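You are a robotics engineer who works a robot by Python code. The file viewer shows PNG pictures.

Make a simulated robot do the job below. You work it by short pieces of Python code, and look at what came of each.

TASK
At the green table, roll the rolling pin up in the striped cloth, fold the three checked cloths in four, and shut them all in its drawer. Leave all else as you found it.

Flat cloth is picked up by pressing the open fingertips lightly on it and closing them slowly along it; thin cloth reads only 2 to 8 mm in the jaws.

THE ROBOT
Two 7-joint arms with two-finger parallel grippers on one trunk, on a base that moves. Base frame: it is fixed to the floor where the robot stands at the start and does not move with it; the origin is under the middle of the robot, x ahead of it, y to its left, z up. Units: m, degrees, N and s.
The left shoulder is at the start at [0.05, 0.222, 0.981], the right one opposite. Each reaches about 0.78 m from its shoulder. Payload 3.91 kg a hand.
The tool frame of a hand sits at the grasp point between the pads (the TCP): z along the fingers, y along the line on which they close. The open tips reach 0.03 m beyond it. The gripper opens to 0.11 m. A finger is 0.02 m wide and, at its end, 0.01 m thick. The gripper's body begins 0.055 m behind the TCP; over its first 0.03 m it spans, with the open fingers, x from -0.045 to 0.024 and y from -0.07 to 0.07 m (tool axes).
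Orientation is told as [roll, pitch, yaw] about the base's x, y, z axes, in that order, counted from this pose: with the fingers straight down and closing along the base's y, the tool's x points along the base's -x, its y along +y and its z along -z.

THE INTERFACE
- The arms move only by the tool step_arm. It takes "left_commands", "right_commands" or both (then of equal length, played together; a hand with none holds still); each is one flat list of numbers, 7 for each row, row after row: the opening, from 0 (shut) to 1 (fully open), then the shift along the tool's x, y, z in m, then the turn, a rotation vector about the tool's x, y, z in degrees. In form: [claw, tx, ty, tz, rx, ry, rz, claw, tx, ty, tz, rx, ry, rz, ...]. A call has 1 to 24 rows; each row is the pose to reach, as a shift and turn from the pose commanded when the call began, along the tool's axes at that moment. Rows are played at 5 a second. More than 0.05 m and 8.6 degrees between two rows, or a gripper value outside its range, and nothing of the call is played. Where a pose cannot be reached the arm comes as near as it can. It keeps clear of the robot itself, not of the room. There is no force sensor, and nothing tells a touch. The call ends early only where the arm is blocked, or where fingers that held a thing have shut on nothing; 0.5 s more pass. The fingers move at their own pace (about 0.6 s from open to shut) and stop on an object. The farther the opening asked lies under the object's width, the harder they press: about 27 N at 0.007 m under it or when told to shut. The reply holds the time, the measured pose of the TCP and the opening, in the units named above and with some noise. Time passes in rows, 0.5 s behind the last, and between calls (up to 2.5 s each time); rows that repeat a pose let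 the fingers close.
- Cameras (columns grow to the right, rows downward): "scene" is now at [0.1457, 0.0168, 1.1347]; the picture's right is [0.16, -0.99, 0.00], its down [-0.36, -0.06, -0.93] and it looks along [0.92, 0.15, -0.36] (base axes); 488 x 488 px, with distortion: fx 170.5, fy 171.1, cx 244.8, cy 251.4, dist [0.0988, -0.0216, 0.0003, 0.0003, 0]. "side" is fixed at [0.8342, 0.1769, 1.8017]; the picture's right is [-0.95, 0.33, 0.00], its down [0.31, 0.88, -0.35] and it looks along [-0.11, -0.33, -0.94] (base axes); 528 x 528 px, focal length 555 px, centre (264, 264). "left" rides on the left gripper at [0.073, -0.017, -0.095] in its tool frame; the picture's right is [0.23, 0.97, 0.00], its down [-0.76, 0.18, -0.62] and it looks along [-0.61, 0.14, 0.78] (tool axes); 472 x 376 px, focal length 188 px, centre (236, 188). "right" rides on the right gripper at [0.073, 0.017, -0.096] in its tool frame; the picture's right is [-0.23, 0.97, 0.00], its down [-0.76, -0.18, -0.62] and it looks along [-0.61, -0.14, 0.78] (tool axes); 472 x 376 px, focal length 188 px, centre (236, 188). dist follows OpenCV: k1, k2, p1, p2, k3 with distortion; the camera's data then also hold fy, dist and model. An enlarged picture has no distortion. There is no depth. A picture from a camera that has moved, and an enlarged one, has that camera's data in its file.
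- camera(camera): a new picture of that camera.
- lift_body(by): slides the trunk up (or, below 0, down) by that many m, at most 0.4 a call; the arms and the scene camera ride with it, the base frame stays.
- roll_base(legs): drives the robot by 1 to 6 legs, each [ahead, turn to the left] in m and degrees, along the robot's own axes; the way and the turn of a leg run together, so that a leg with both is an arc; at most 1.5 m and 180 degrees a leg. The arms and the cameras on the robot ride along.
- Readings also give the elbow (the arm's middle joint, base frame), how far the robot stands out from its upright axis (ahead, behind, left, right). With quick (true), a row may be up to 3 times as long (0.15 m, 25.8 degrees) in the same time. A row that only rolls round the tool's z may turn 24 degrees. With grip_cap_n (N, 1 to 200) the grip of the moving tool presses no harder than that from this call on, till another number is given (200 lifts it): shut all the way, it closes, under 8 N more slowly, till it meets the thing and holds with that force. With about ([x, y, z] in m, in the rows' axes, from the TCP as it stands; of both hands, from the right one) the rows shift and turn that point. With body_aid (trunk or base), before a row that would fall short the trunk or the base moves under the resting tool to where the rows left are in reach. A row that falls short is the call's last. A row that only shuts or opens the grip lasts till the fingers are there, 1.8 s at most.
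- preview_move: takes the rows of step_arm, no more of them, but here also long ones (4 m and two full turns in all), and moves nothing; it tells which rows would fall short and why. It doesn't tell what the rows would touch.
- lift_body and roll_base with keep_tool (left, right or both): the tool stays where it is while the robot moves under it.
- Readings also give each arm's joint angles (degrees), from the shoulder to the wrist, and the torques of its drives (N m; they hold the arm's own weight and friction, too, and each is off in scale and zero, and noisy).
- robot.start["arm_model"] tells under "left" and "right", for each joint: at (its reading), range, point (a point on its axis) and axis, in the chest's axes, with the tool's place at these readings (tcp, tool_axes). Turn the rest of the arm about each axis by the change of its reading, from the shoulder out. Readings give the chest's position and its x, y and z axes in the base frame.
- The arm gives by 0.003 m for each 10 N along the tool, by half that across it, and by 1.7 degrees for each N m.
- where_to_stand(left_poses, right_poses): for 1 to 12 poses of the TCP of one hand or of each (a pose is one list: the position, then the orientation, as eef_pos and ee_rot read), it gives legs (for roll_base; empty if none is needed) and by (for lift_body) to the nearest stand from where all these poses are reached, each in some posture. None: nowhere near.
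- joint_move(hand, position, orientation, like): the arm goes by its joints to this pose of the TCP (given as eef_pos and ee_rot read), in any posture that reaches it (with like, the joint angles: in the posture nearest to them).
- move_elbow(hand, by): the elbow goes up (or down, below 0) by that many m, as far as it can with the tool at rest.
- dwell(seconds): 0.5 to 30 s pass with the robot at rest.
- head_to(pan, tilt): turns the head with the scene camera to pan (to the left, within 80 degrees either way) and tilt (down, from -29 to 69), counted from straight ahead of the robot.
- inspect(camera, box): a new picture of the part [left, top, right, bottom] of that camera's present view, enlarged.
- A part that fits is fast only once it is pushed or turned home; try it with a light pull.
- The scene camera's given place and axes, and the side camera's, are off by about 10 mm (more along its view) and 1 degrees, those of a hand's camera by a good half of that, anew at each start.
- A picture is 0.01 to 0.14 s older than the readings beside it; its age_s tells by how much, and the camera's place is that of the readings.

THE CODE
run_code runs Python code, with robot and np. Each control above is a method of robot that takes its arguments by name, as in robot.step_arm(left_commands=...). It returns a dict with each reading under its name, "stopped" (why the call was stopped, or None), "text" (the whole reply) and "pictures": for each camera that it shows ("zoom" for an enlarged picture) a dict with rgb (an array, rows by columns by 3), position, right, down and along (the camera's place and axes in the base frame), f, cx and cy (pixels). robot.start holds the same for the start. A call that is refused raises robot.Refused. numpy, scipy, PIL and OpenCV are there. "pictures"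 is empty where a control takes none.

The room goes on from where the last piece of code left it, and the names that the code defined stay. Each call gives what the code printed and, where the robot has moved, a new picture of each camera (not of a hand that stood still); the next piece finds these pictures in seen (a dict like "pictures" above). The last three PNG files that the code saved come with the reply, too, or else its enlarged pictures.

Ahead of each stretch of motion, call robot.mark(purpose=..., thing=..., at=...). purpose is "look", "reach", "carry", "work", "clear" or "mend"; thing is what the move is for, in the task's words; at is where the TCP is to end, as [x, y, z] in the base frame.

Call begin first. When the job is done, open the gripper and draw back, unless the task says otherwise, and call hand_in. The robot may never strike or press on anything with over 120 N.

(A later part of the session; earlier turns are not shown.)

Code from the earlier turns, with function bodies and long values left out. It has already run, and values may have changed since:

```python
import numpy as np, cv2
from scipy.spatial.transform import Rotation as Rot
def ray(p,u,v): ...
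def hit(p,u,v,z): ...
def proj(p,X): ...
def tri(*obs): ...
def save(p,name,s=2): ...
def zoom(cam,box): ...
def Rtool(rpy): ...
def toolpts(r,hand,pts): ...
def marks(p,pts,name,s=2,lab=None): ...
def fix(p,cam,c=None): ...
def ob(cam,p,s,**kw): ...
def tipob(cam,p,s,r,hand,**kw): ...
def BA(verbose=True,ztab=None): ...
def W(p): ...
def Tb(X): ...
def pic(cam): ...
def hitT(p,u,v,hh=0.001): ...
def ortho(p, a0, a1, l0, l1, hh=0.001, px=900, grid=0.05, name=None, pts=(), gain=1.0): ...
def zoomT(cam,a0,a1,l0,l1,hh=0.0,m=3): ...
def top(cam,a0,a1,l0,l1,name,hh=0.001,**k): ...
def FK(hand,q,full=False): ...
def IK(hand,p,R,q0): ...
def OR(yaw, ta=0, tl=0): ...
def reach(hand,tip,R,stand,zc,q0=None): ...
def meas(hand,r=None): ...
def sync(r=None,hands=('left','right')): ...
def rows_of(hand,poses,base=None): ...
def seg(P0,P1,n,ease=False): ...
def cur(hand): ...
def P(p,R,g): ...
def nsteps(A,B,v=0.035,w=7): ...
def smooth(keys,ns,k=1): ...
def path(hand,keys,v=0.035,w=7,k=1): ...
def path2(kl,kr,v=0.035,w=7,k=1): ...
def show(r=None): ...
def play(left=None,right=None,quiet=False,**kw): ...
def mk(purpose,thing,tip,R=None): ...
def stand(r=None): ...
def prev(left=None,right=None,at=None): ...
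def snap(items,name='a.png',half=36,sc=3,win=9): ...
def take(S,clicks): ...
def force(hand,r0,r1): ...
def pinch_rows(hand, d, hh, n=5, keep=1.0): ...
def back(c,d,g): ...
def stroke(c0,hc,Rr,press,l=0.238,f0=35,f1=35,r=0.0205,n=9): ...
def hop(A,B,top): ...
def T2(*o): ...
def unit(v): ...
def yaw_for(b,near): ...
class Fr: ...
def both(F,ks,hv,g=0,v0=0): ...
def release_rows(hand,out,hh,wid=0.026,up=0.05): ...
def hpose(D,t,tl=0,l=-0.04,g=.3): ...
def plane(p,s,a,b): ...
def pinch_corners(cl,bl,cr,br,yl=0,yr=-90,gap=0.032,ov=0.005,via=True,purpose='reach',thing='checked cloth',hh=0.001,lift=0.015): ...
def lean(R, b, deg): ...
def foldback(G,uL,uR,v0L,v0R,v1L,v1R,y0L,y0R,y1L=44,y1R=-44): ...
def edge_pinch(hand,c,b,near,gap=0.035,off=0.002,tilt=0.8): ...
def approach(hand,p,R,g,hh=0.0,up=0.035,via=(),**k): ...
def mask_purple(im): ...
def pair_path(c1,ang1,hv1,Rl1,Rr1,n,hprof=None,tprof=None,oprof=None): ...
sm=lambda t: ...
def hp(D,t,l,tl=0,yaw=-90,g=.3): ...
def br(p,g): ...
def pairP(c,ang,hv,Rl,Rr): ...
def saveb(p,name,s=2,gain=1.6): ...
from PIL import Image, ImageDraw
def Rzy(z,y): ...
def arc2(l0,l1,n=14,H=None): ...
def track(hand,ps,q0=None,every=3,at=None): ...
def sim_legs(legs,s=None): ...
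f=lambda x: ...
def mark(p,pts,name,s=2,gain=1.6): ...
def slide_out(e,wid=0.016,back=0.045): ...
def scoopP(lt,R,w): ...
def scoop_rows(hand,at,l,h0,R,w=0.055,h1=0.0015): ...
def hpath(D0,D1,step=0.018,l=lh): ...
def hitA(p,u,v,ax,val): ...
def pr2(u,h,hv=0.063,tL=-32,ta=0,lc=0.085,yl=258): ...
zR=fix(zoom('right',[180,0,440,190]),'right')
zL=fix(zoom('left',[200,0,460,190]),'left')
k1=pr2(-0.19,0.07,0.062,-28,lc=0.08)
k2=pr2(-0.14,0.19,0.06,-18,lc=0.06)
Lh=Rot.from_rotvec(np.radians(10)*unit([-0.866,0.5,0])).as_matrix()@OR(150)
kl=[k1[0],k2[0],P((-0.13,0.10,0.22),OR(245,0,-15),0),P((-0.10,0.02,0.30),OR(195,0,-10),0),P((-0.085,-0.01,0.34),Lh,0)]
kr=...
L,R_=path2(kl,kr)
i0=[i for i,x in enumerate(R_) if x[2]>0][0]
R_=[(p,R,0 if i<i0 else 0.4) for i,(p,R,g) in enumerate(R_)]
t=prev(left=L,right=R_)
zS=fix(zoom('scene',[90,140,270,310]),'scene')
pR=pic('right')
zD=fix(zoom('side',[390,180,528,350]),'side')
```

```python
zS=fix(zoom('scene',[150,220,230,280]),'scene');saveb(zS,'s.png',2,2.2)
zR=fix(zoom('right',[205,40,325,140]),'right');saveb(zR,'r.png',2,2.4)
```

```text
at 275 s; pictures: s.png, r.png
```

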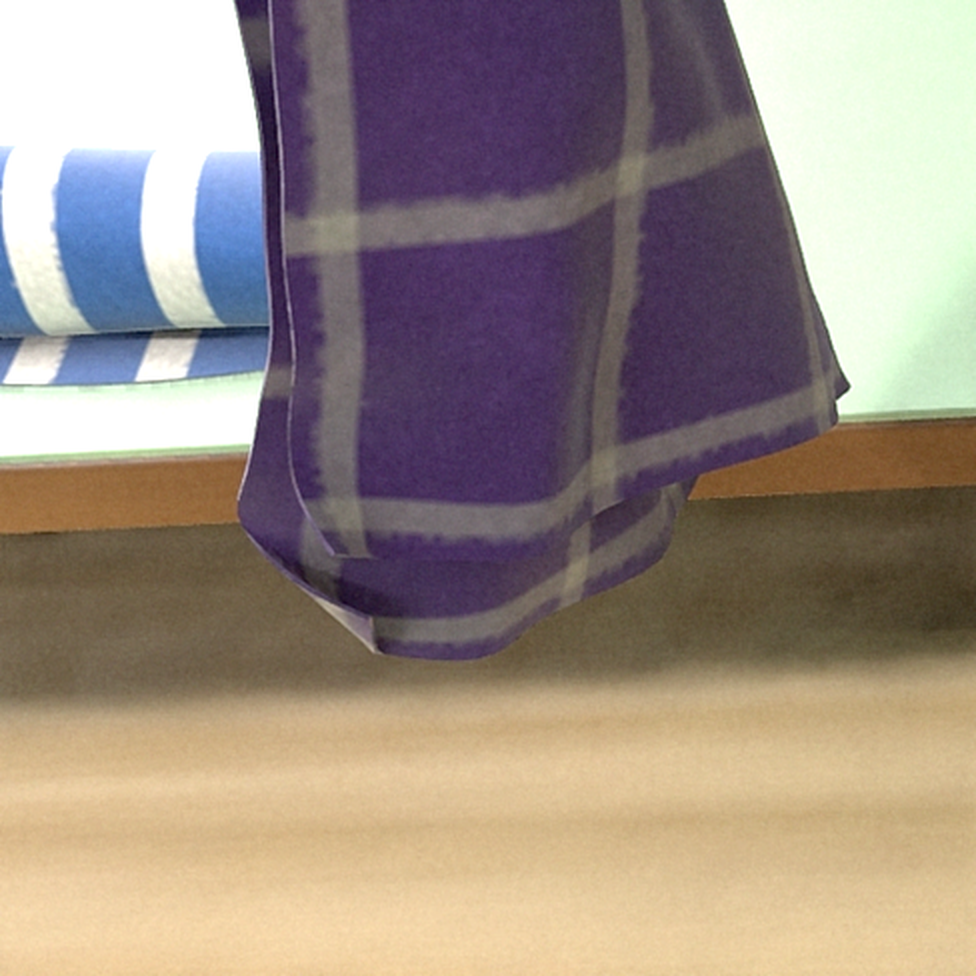

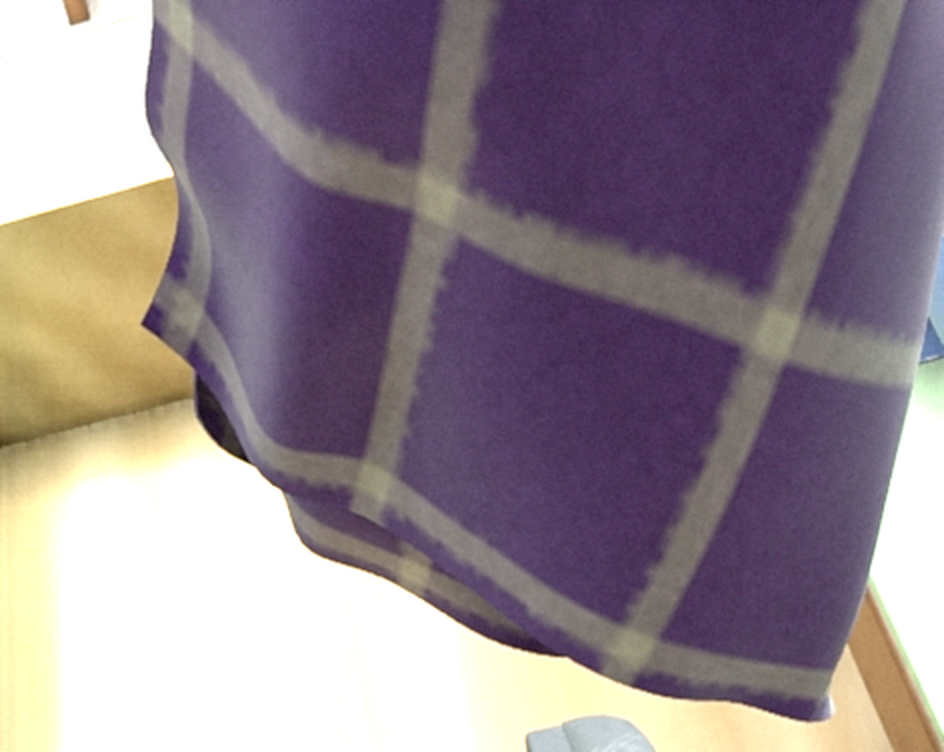

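```python
for s,d in [((338,552),(143,322)),((345,515),(178,312)),((603,475),(375,483)),((822,405),(630,650)),((335,232),(178,35)),((628,185),(437,200)),((578,565),(415,568)),((375,650),(240,455))]:
    print(s,d,T2((zS,2,*s),(zR,2,*d)))
```

```text
(338, 552) (143, 322) (array([-0.1374, -0.007 ,  0.1019]), [0.001, 0.001])
(345, 515) (178, 312) (array([-0.1311, -0.0072,  0.1026]), [0.0006, 0.0006])
(603, 475) (375, 483) (array([-0.1049, -0.0377,  0.0843]), [0.0012, 0.0012])
(822, 405) (630, 650) (array([-0.0705, -0.0692,  0.0668]), [0.0014, 0.0014])
(335, 232) (178, 35) (array([-0.1203, -0.0151,  0.1446]), [0.0001, 0.0001])
(628, 185) (437, 200) (array([-0.0917, -0.0485,  0.1313]), [0.0012, 0.0012])
(578, 565) (415, 568) (array([-0.0998, -0.0284,  0.0582]), [0.0008, 0.0008])
(375, 650) (240, 455) (array([-0.1276, -0.0023,  0.0703]), [0.0012, 0.0012])
at 275 s; pictures: none, as the robot has not moved
```

```python
Lh=cur('left')[1];Lh2=Rot.from_euler('z',108,degrees=True).as_matrix()@Lh
dh=unit([0.35,0.94,0]);t=np.radians(4);Rd=Rzy(dh*np.cos(t)+[0,0,-np.sin(t)],[0.94,-0.35,0])
L,R_=path2([P((-0.085,-0.01,0.35),Lh2,0)],[P((-0.115,-0.115,0.09),Rd,0.3)],w=6)
t=prev(left=L,right=R_)
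if 'every row' in t:
    mk('mend','corner of the purple checked cloth',(-0.08,-0.04,0.085),Rd);play(left=L,right=R_)
```

```text
every row is in reach
left tip [-0.0849 -0.01    0.3502] err mm [0.1 0.  0.2] deg 0.2 w 0.002 q [ 155   18 -121   76  -37   96  125] tq [8.06, -0.14, 2.65, -3.85, -0.02, -0.11, -0.05]
right tip [-0.1153 -0.1157  0.0905] err mm [-0.3 -0.7  0.5] deg 0.1 w 0.0347 q [ 44  61 -66 131 -69   6 -49] tq [8.86, 2.81, 4.95, 3.0, 0.16, -0.6, 0.09]
t 278.8 stopped None chest [0.042, -0.1924, 1.0423]
at 279 s; pictures: scene, right, left, side
```

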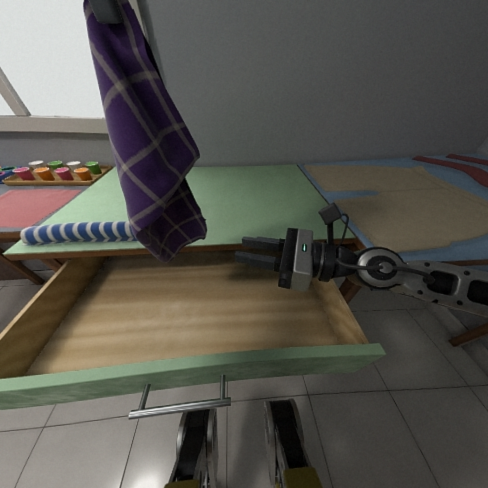

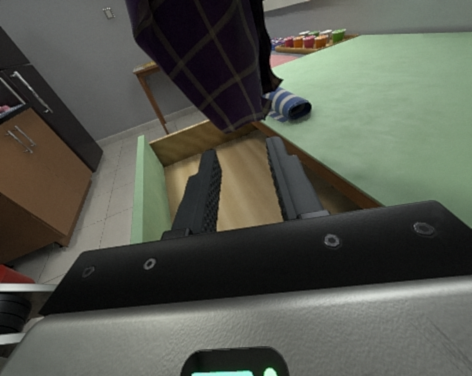

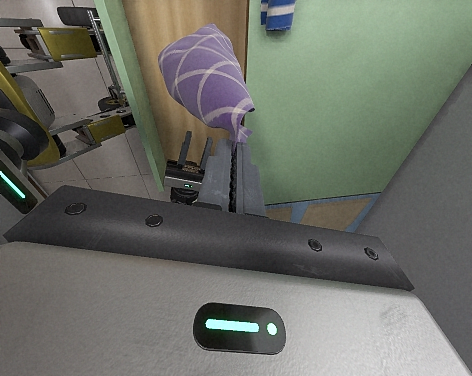

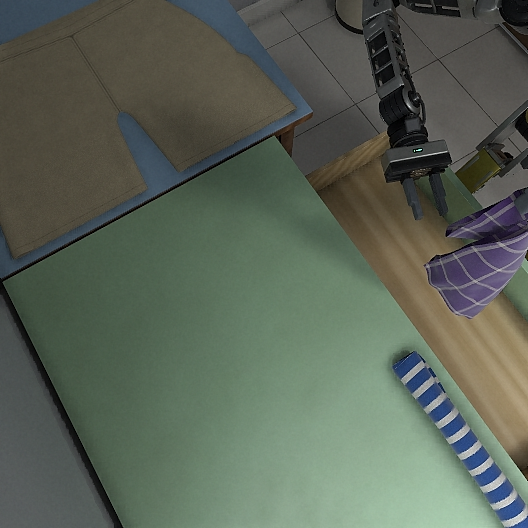

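```python
zS=fix(zoom('scene',[150,200,250,300]),'scene');saveb(zS,'s.png',2,2.0)
zR=fix(zoom('right',[175,50,315,180]),'right');saveb(zR,'r.png',2,2.2)
```

```text
at 280 s; pictures: s.png, r.png
```

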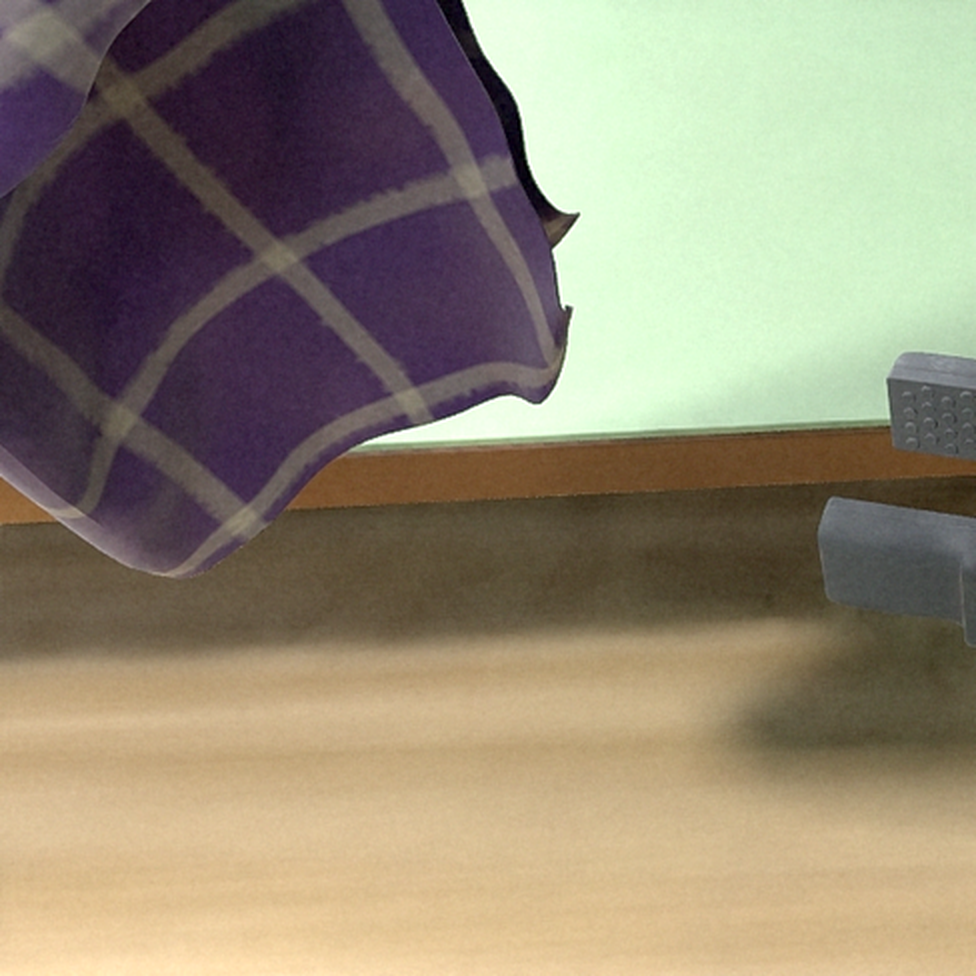

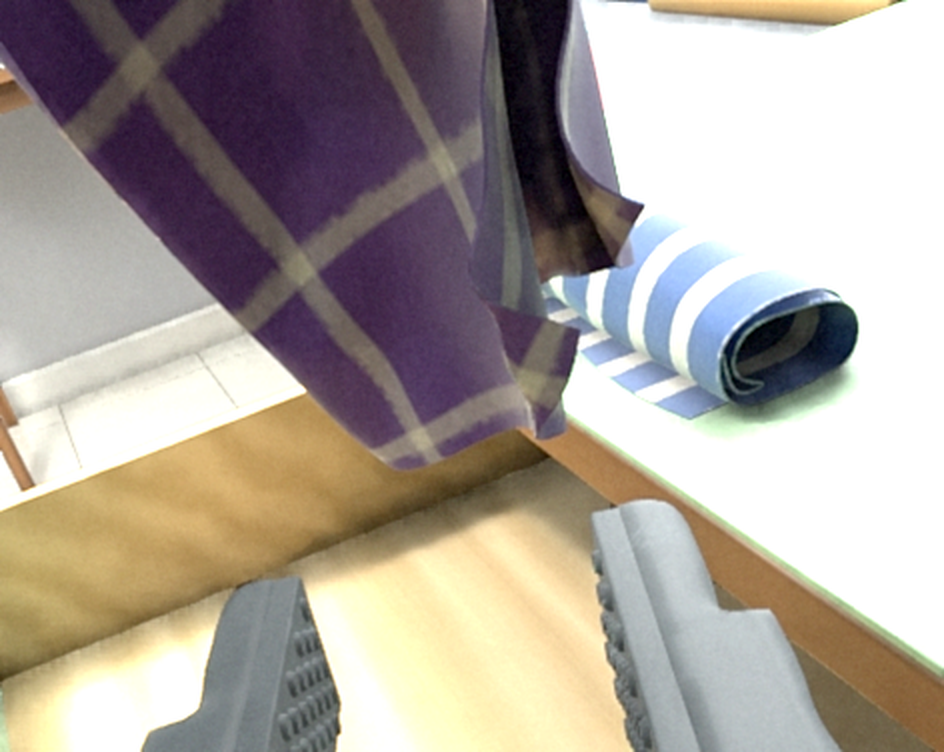

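```python
zS0,zR0=zS,zR
zS=fix(zoom('scene',[150,200,250,300]),'scene');saveb(zS,'s.png',2,2.0)
zR=fix(zoom('right',[175,50,315,180]),'right');saveb(zR,'r.png',2,2.2)
print(np.abs(zS['rgb'].astype(int)-zS0['rgb']).mean())
for s,d in [((570,308),(580,330)),((540,402),(545,438)),((578,213),(643,205)),((410,405),(420,435)),((470,178),(445,165)),((562,305),(480,295))]:
    print(s,d,T2((zS0,2,*s),(zR0,2,*d)))
```

```text
2.2504101160082417
(570, 308) (580, 330) (array([-0.0656, -0.0553,  0.0944]), [0.0006, 0.0006])
(540, 402) (545, 438) (array([-0.0714, -0.046 ,  0.0732]), [0.0004, 0.0004])
(578, 213) (643, 205) (array([-0.0535, -0.0584,  0.1109]), [0.0005, 0.0005])
(410, 405) (420, 435) (array([-0.0849, -0.0218,  0.0774]), [0.0068, 0.0068])
(470, 178) (445, 165) (array([-0.0757, -0.0416,  0.1276]), [0.0069, 0.0069])
(562, 305) (480, 295) (array([-0.0823, -0.0568,  0.1071]), [0.0014, 0.0014])
at 280 s; pictures: s.png, r.png
```

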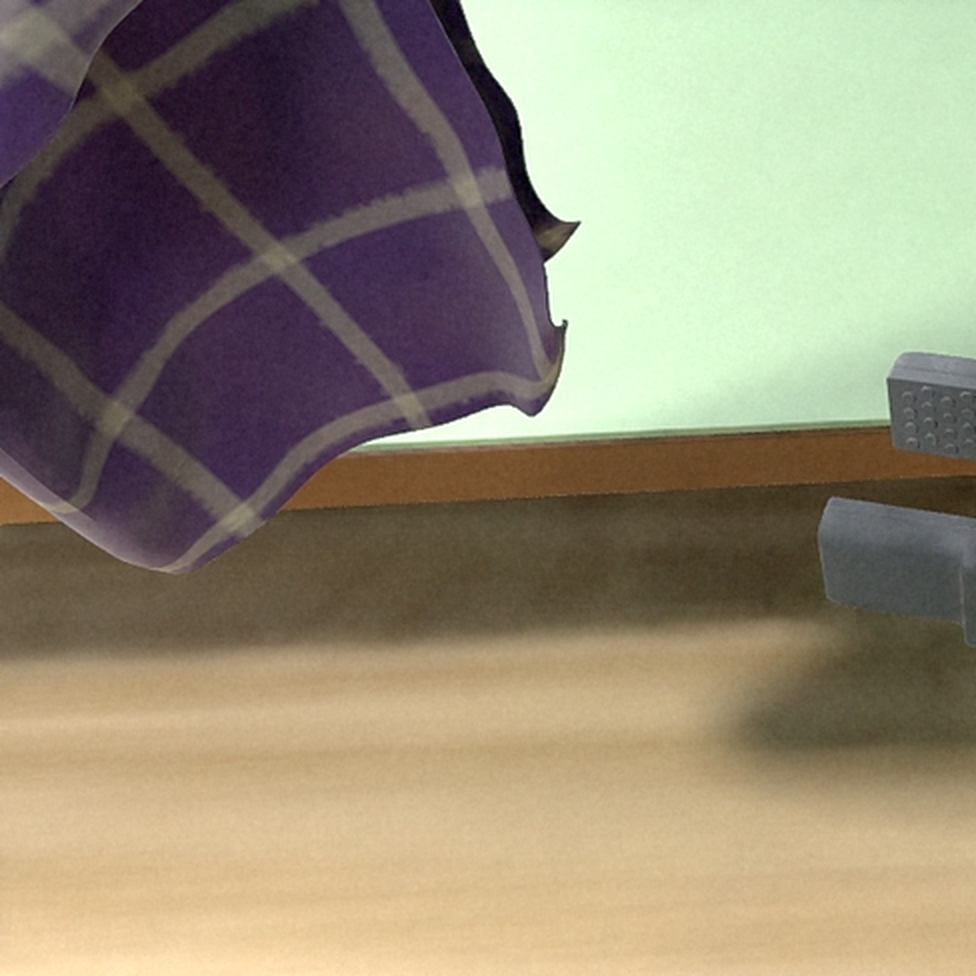

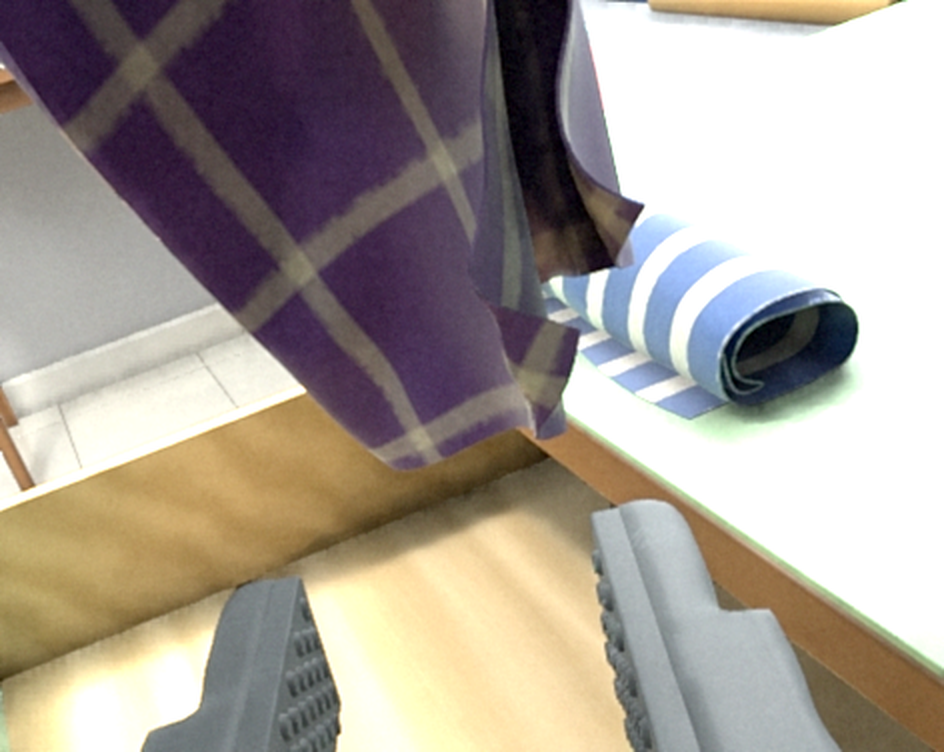

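```python
dh=unit([0.08,1,0]);Rd=Rzy(dh,[1,-0.08,0]);zt=Rd[:,2]
gt=np.array([-0.078,-0.028,0.0795])
R_=path('right',[P(gt-0.055*zt,Rd,0.33)],v=0.025);R_+=seg(R_[-1],P(gt,Rd,0.33),4,True)
R_+=[P(gt-zt*0.002,Rd,0.22),P(gt-zt*0.005,Rd,0.115),P(gt-zt*0.007,Rd,0),P(gt-zt*0.007,Rd,0)]
prev(right=R_)
play(right=R_)
zS=fix(zoom('scene',[150,200,250,300]),'scene');saveb(zS,'s.png',2,2.0)
zR=fix(zoom('right',[185,70,305,180]),'right');saveb(zR,'r.png',2,2.4)
```

```text
every row is in reach
left tip [-0.0849 -0.0102  0.3502] err mm [ 0.1 -0.2  0.2] deg 0.3 w 0.002 q [ 155   18 -120   76  -37   96  125] tq [8.57, 1.1, 2.41, -3.76, -0.12, -0.2, -0.05]
right tip [-0.0787 -0.0357  0.0789] err mm [-0.1 -0.7 -0.6] deg 0.2 w 0.0 q [ 39  34 -54 106 -57  33 -69] tq [10.83, 0.71, 5.19, 3.84, 0.59, -0.26, 0.04]
t 282.6 stopped None chest [0.0419, -0.1925, 1.0423]
at 284 s; pictures: scene, right, side, s.png, r.png
```

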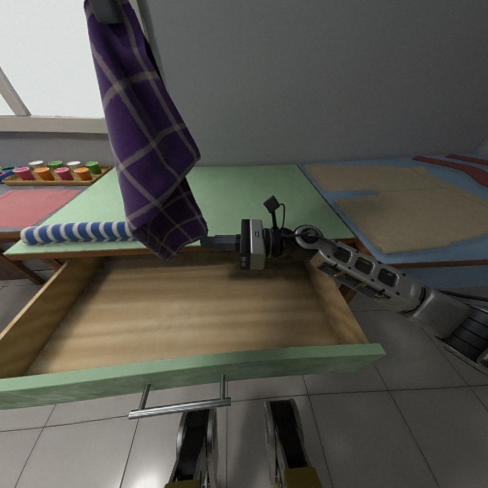

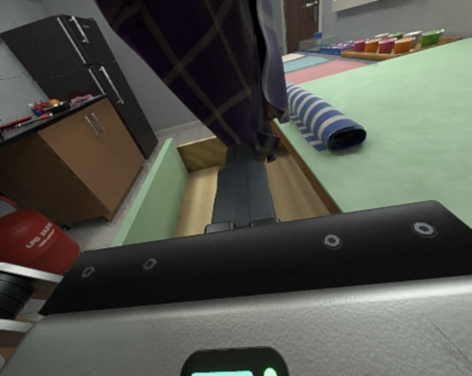

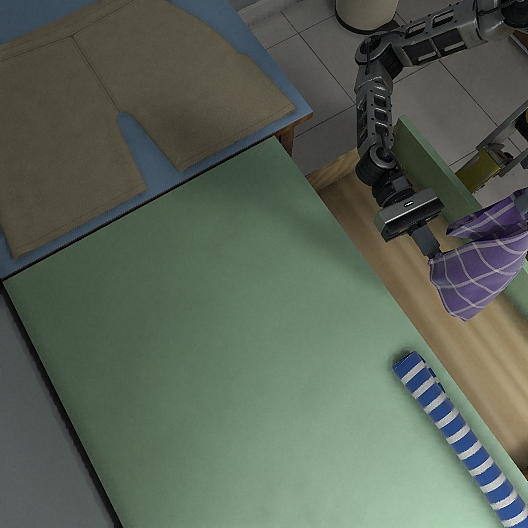

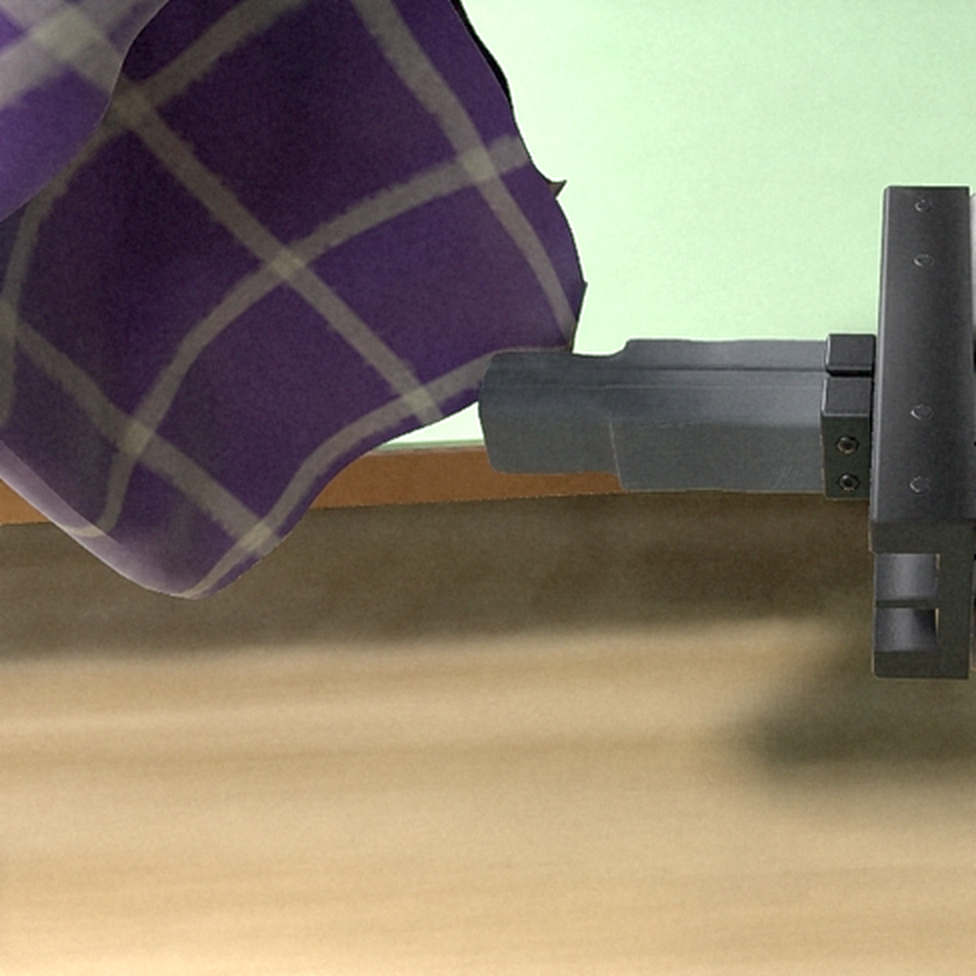

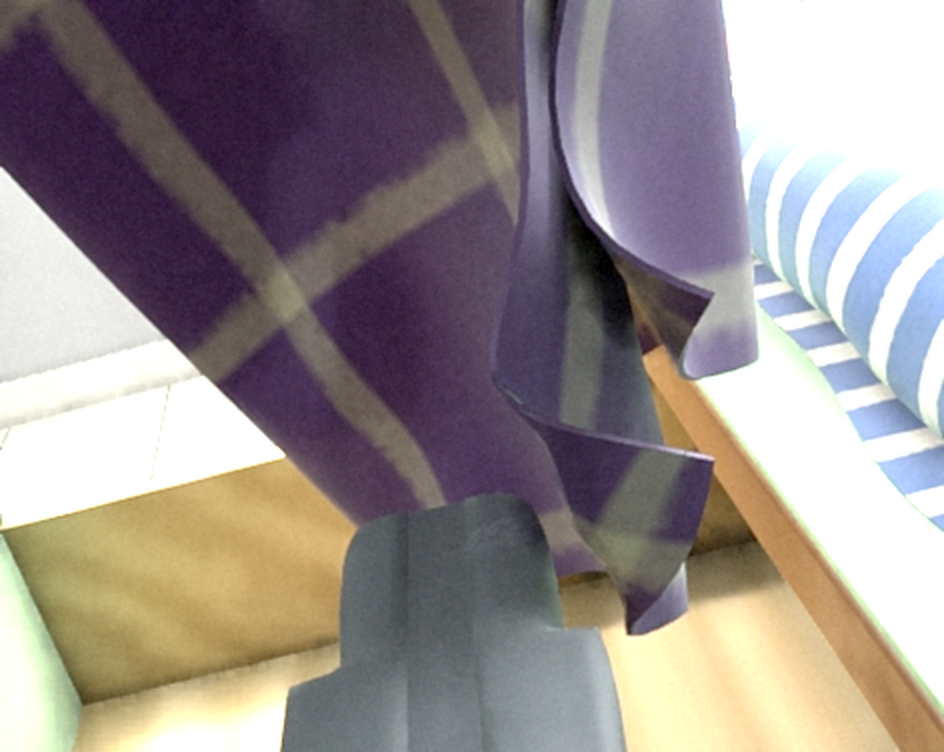

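```python
zS=fix(zoom('scene',[150,200,250,300]),'scene');saveb(zS,'s.png',2,2.0)
zR=fix(zoom('right',[185,70,305,180]),'right');saveb(zR,'r.png',2,2.4)
zD=fix(zoom('side',[405,220,465,280]),'side');saveb(zD,'d.png',2)
for s,d in [((586,283),(713,460)),((566,181),(712,293)),((580,255),(495,380)),((283,265),(280,297)),((425,405),(560,535)),((475,160),(495,150)),((475,160),(585,220))]:
    print(s,d,T2((zS,2,*s),(zR,2,*d)))
```

```text
(586, 283) (713, 460) (array([-0.0556, -0.0577,  0.0959]), [0.0014, 0.0014])
(566, 181) (712, 293) (array([-0.0518, -0.0571,  0.114 ]), [0.0038, 0.0038])
(580, 255) (495, 380) (array([-0.0707, -0.0606,  0.1109]), [0.0016, 0.0016])
(283, 265) (280, 297) (array([-0.0856, -0.006 ,  0.1131]), [0.0093, 0.0093])
(425, 405) (560, 535) (array([-0.066 , -0.0187,  0.0719]), [0.0018, 0.0018])
(475, 160) (495, 150) (array([-0.0641, -0.0416,  0.126 ]), [0.0055, 0.0055])
(475, 160) (585, 220) (array([-0.0567, -0.0401,  0.1197]), [0.0069, 0.0069])
at 285 s; pictures: s.png, r.png, d.png
```

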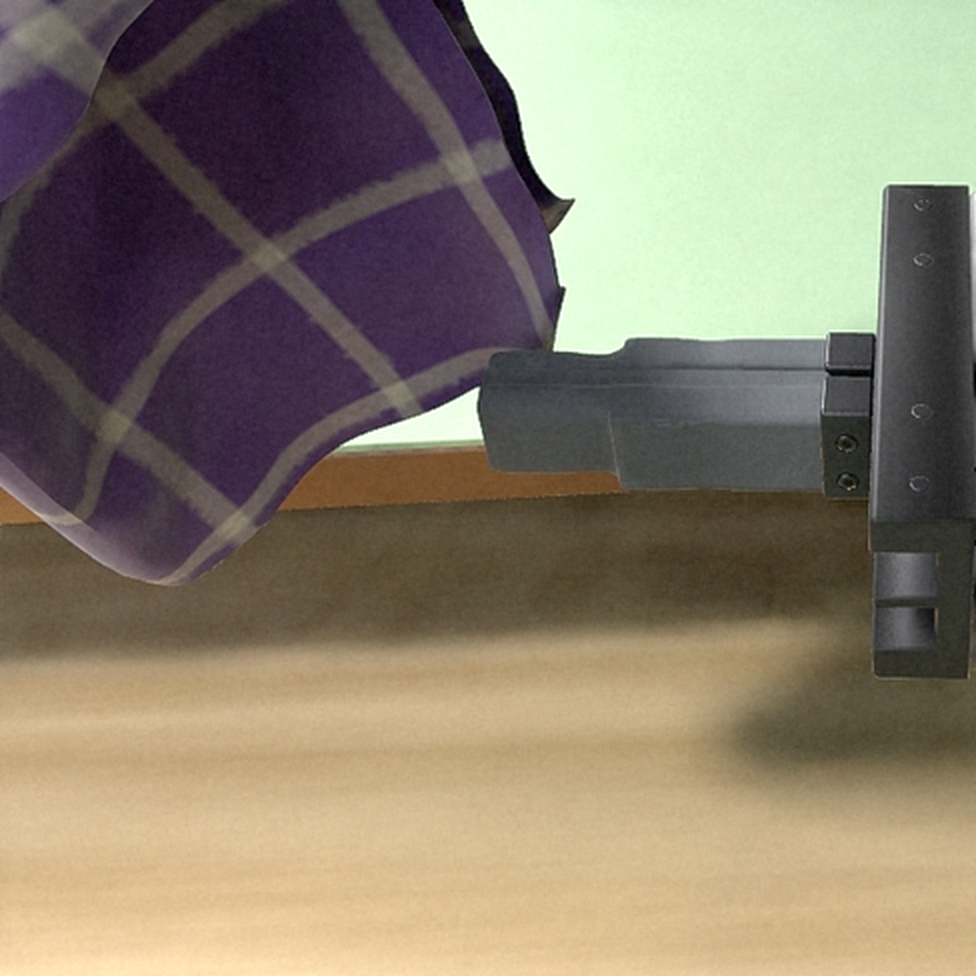

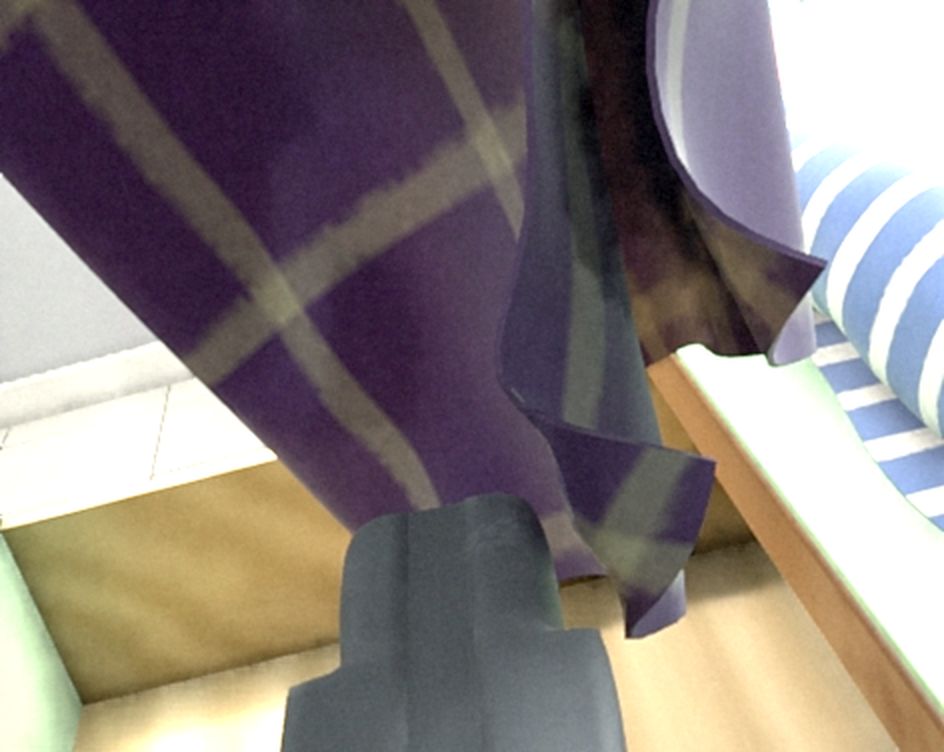

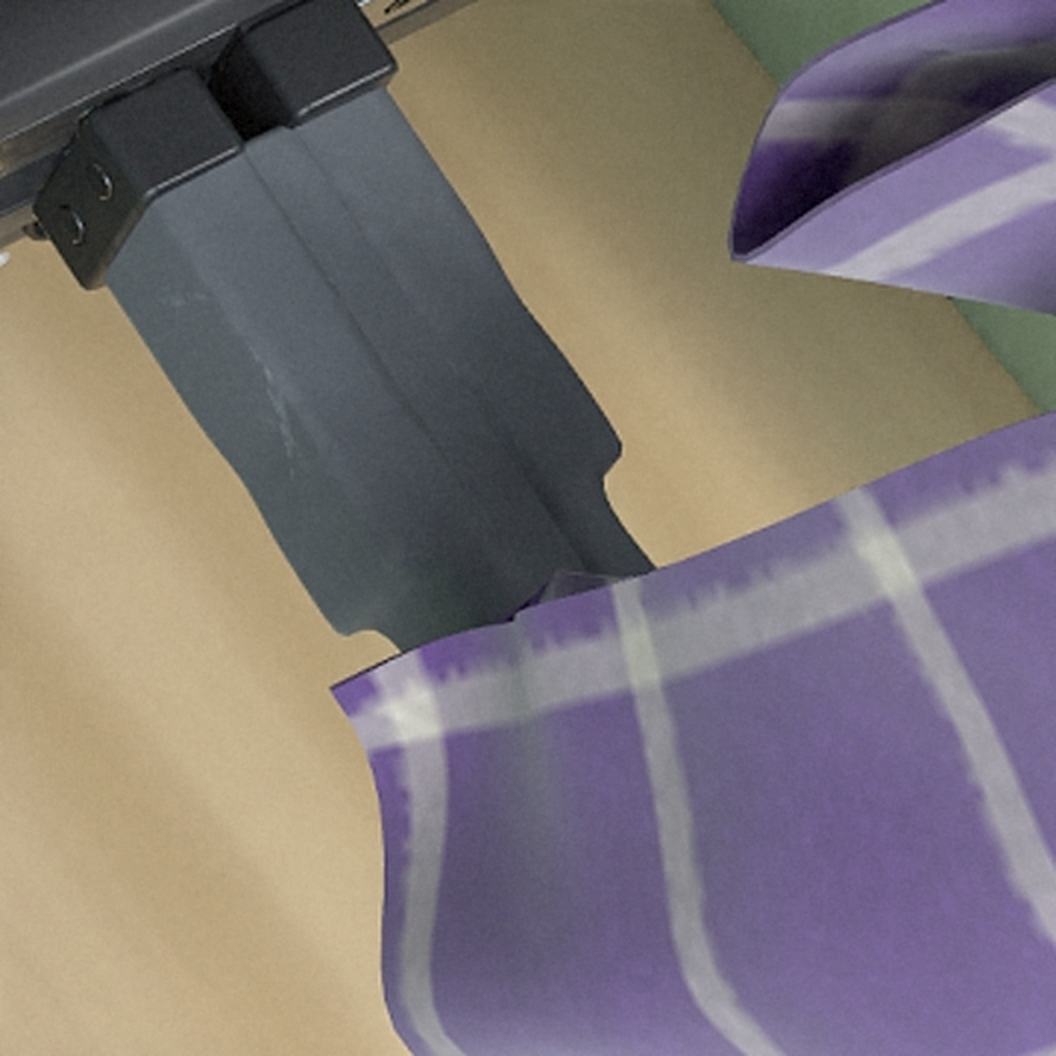

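```python
p,R,g=cur('right')
R_=seg(cur('right'),P(p-zt*0.035+[-0.004,0,0],Rd,0),3)
R_+=seg(R_[-1],P((-0.080,-0.082,0.086),Rd,0.38),3)
play(right=R_)
```

```text
left tip [-0.0849 -0.0101  0.3502] err mm [ 0.1 -0.1  0.2] deg 0.3 w 0.002 q [ 155   18 -120   76  -37   96  125] tq [8.54, 0.34, 2.43, -3.83, -0.12, -0.19, -0.04]
right tip [-0.0804 -0.0823  0.0854] err mm [-0.4 -0.3 -0.6] deg 0.3 w 0.0418 q [ 36  40 -48 108 -52  38 -71] tq [11.0, 1.77, 5.01, 3.31, 0.65, -0.23, 0.02]
t 286.9 stopped None chest [0.042, -0.1924, 1.0423]
at 287 s; pictures: scene, right, side
```

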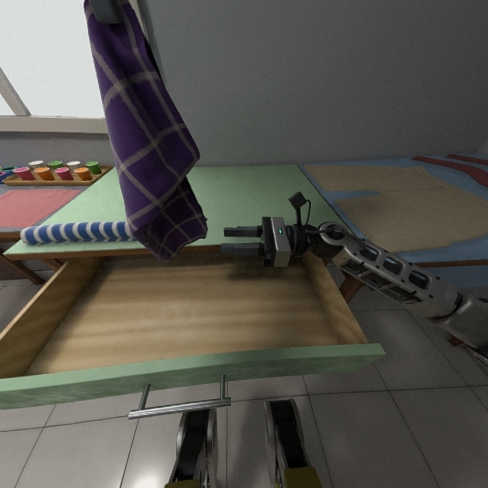

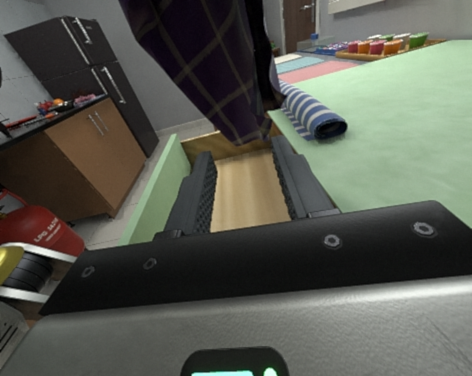

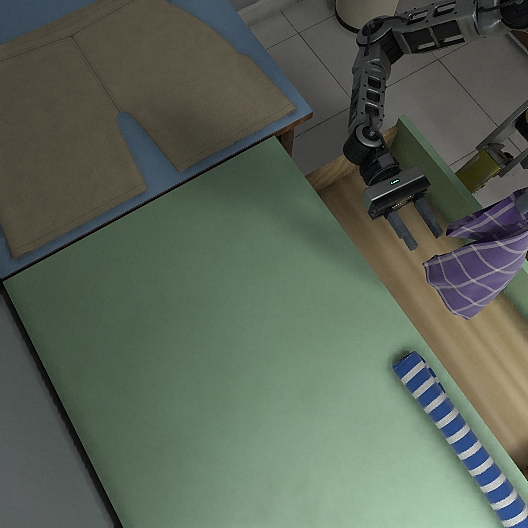

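```python
zS=fix(zoom('scene',[150,200,250,300]),'scene');saveb(zS,'s.png',2,2.0)
zR=fix(zoom('right',[175,60,315,190]),'right')
pts=[np.array([-0.076,-0.036,0.086])+Rd[:,1]*s*0.021+[0,0,v] for s in(-1,1) for v in(-0.01,0.01)]
mark(zR,pts,'r.png',2,2.2)
```

```text
at 287 s; pictures: s.png, r.png
```

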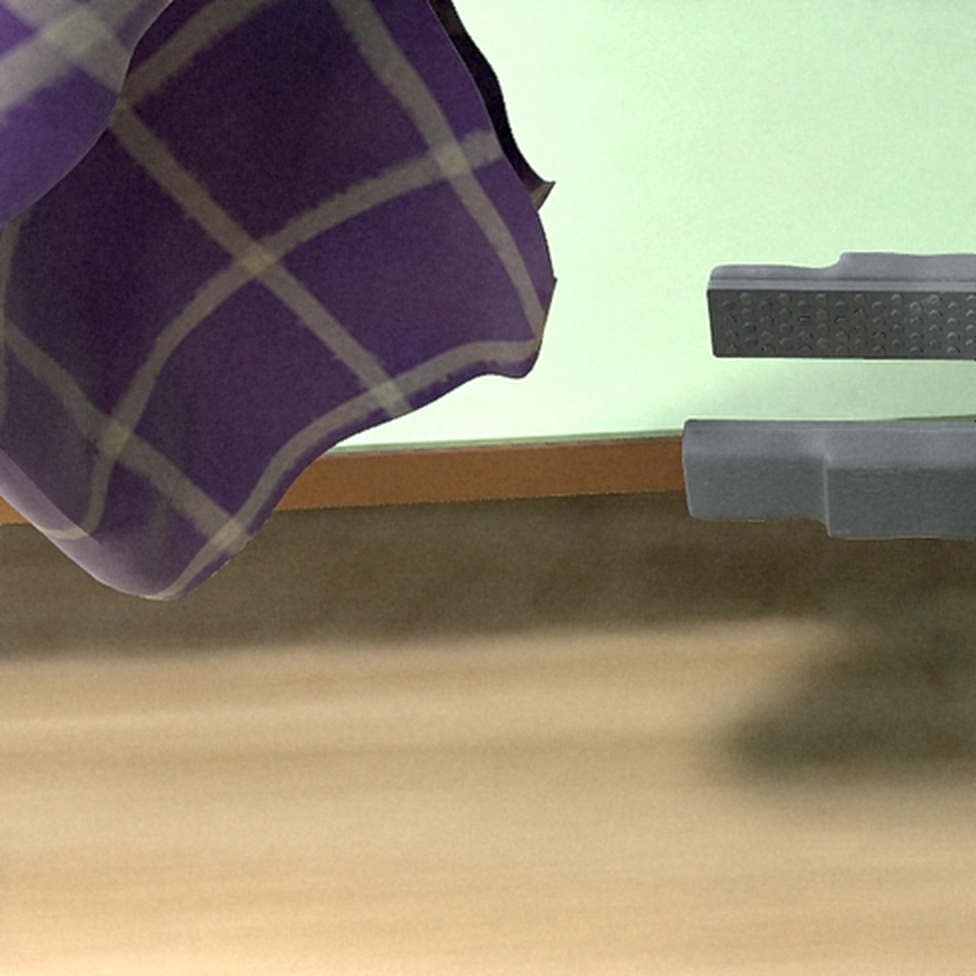

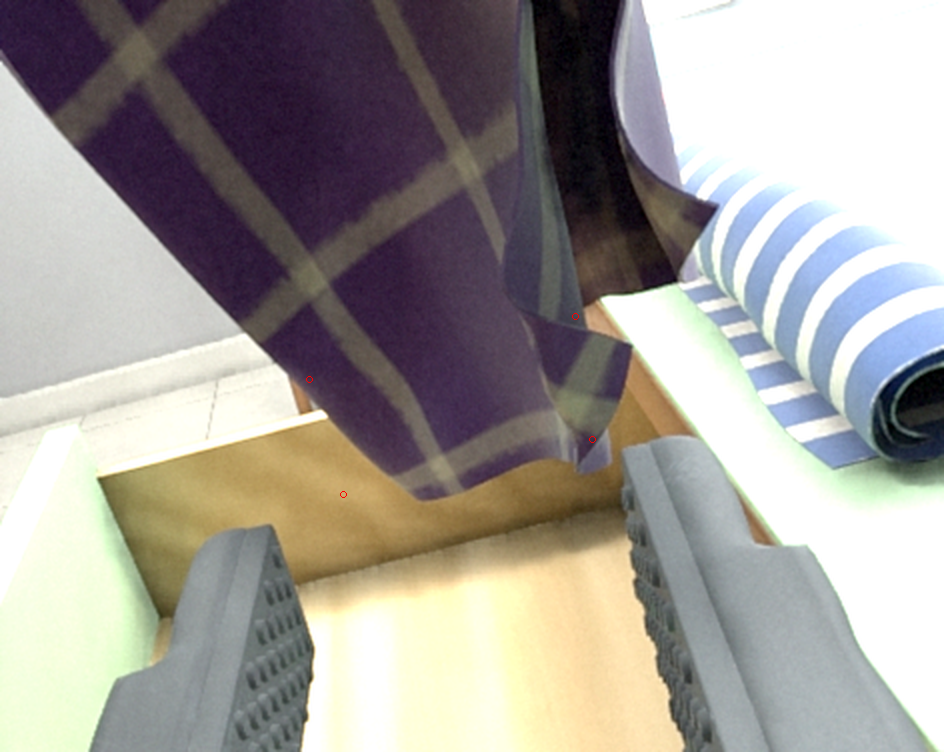

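```python
for s,d in [((555,278),(631,346)),((553,182),(718,206)),((525,377),(580,470)),((550,250),(507,290))]:
    print(s,d,T2((zS,2,*s),(zR,2,*d)))
ims=[]
for i in range(4):
    r=robot.inspect(camera='right',box=[225,70,305,150]);ims.append(r['pictures']['zoom']['rgb']);print(r.get('t'))
im=np.vstack([np.hstack(ims[:2]),np.hstack(ims[2:])]);Image.fromarray(np.clip((im/255.)**0.7*255*1.6,0,255).astype(np.uint8)).save('r.png')
```

```text
(555, 278) (631, 346) (array([-0.0501, -0.0503,  0.0932]), [0.001, 0.001])
(553, 182) (718, 206) (array([-0.0367, -0.0513,  0.1093]), [0.0007, 0.0007])
(525, 377) (580, 470) (array([-0.0587, -0.0409,  0.0719]), [0.001, 0.001])
(550, 250) (507, 290) (array([-0.0649, -0.0534,  0.1084]), [0.0016, 0.0016])
None
None
None
None
at 287 s; pictures: r.png
```

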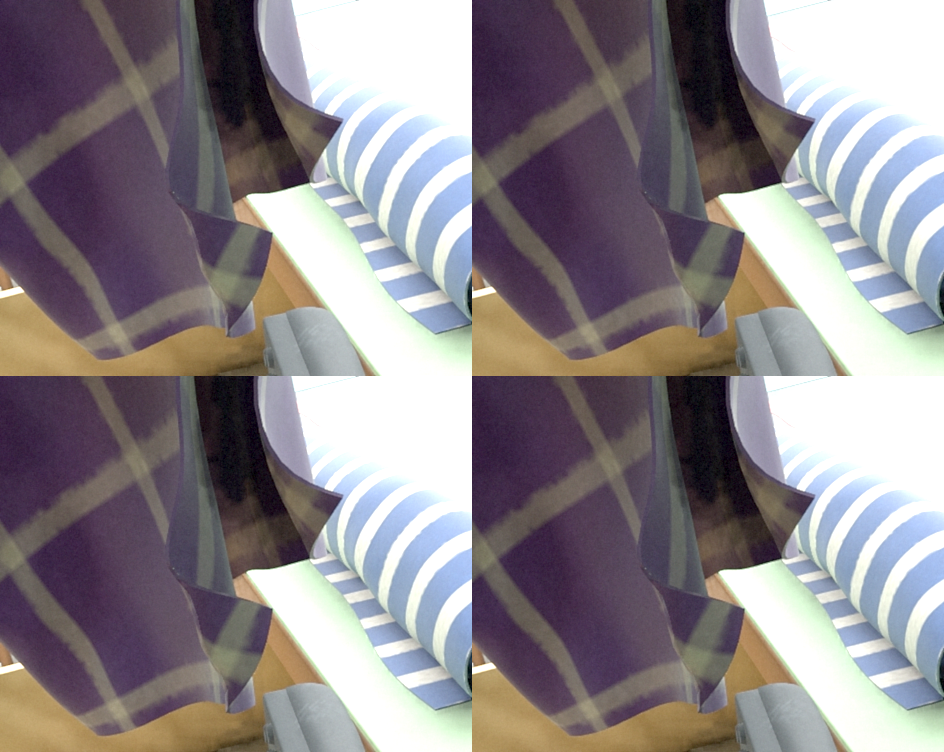

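```python
gt=np.array([-0.065,-0.028,0.085])
R_=path('right',[P(gt-0.045*zt,Rd,0.46)],v=0.02);R_+=seg(R_[-1],P(gt,Rd,0.46),4,True)
play(right=R_)
zS=fix(zoom('scene',[150,200,250,300]),'scene');saveb(zS,'s.png',2,2.0)
zR=fix(zoom('right',[175,70,315,200]),'right');saveb(zR,'r.png',2,2.4)
```

```text
left tip [-0.085  -0.0101  0.3502] err mm [-0.  -0.1  0.2] deg 0.3 w 0.002 q [ 155   18 -120   76  -37   96  125] tq [8.32, 1.04, 2.34, -3.71, -0.1, -0.25, -0.08]
right tip [-0.0655 -0.0287  0.0846] err mm [-0.5 -0.7 -0.4] deg 0.3 w 0.0507 q [ 41  32 -54 103 -57  34 -68] tq [11.72, -0.27, 4.82, 3.37, 0.45, -0.43, 0.03]
t 288.3 stopped None chest [0.0419, -0.1924, 1.0423]
at 289 s; pictures: scene, right, side, s.png, r.png
```

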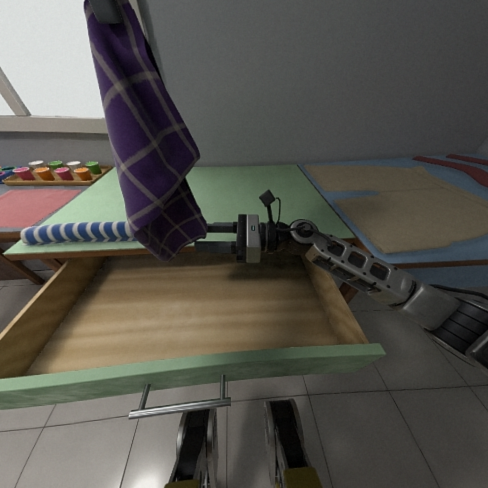

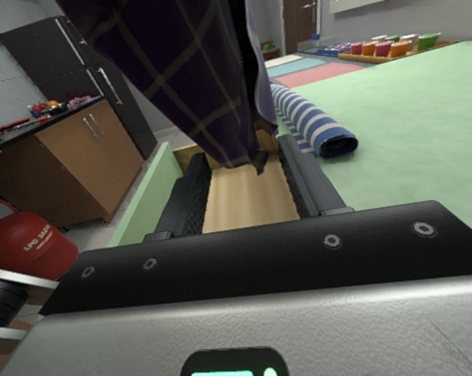

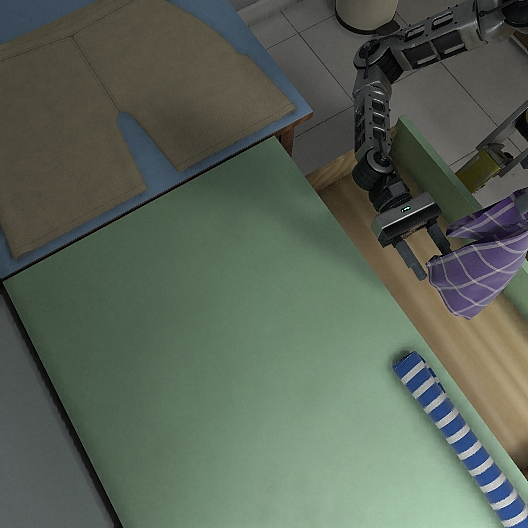

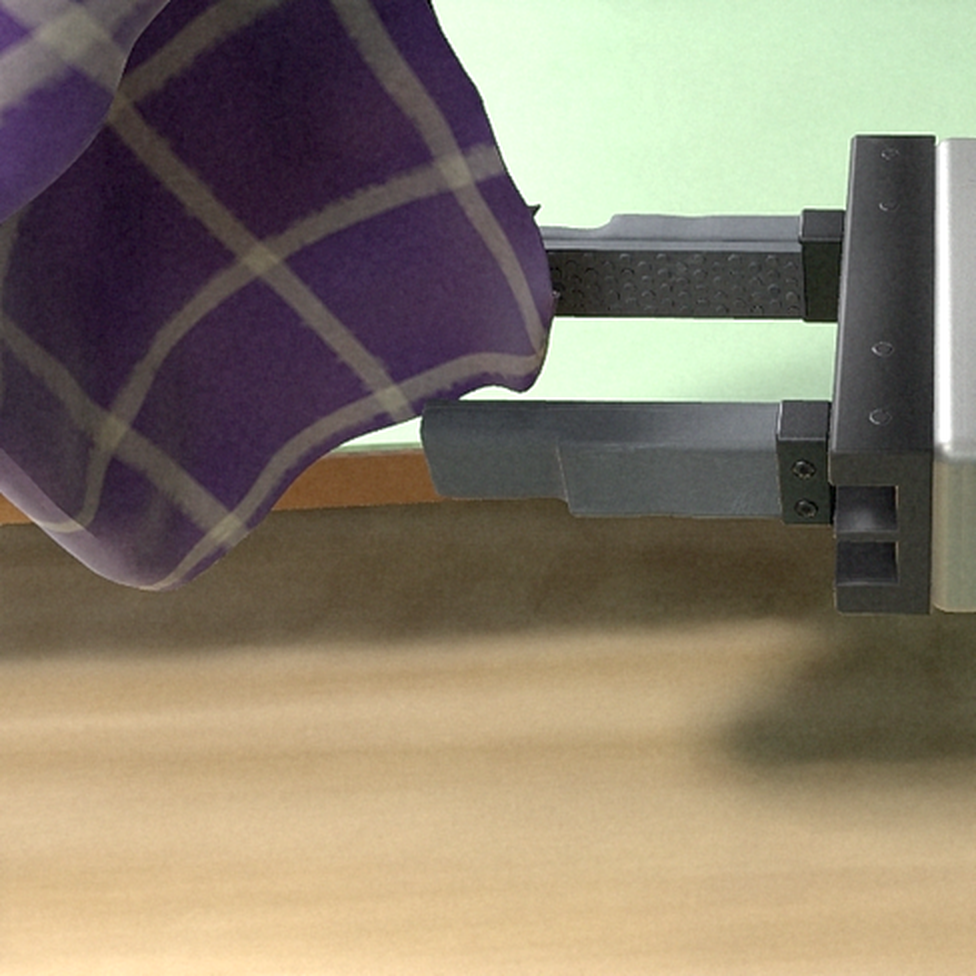

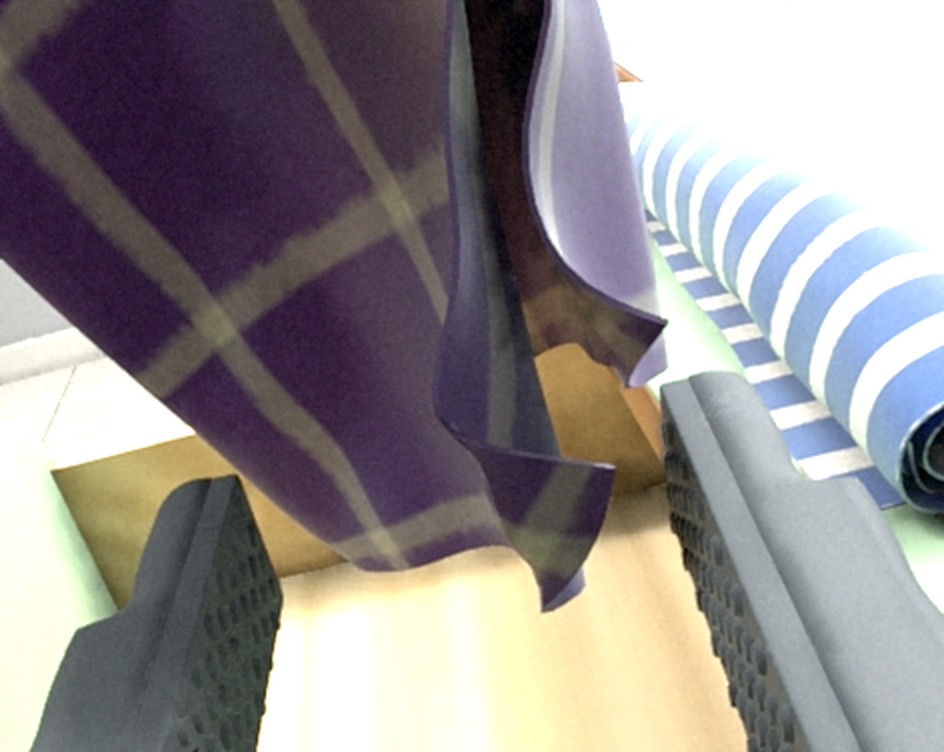

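```python
g2=gt+[0.001,0,-0.002]
play(right=[P(g2,Rd,0.33),P(g2-zt*0.001,Rd,0.2),P(g2-zt*0.002,Rd,0.115),P(g2-zt*0.003,Rd,0),P(g2-zt*0.003,Rd,0)])
zS=fix(zoom('scene',[150,200,250,300]),'scene');saveb(zS,'s.png',2,2.0)
zR=fix(zoom('right',[185,70,305,180]),'right');saveb(zR,'r.png',2,2.4)
```

```text
left tip [-0.0849 -0.0101  0.3503] err mm [ 0.1 -0.1  0.3] deg 0.3 w 0.002 q [ 155   18 -120   76  -37   96  125] tq [8.39, 0.44, 2.28, -3.73, -0.11, -0.22, -0.06]
right tip [-0.0647 -0.0317  0.0827] err mm [-0.5 -0.7 -0.3] deg 0.3 w 0.0017 q [ 41  32 -53 103 -57  35 -68] tq [11.55, 0.35, 4.94, 3.77, 0.55, -0.39, 0.07]
t 290.4 stopped None chest [0.0419, -0.1924, 1.0423]
at 291 s; pictures: scene, right, side, s.png, r.png
```

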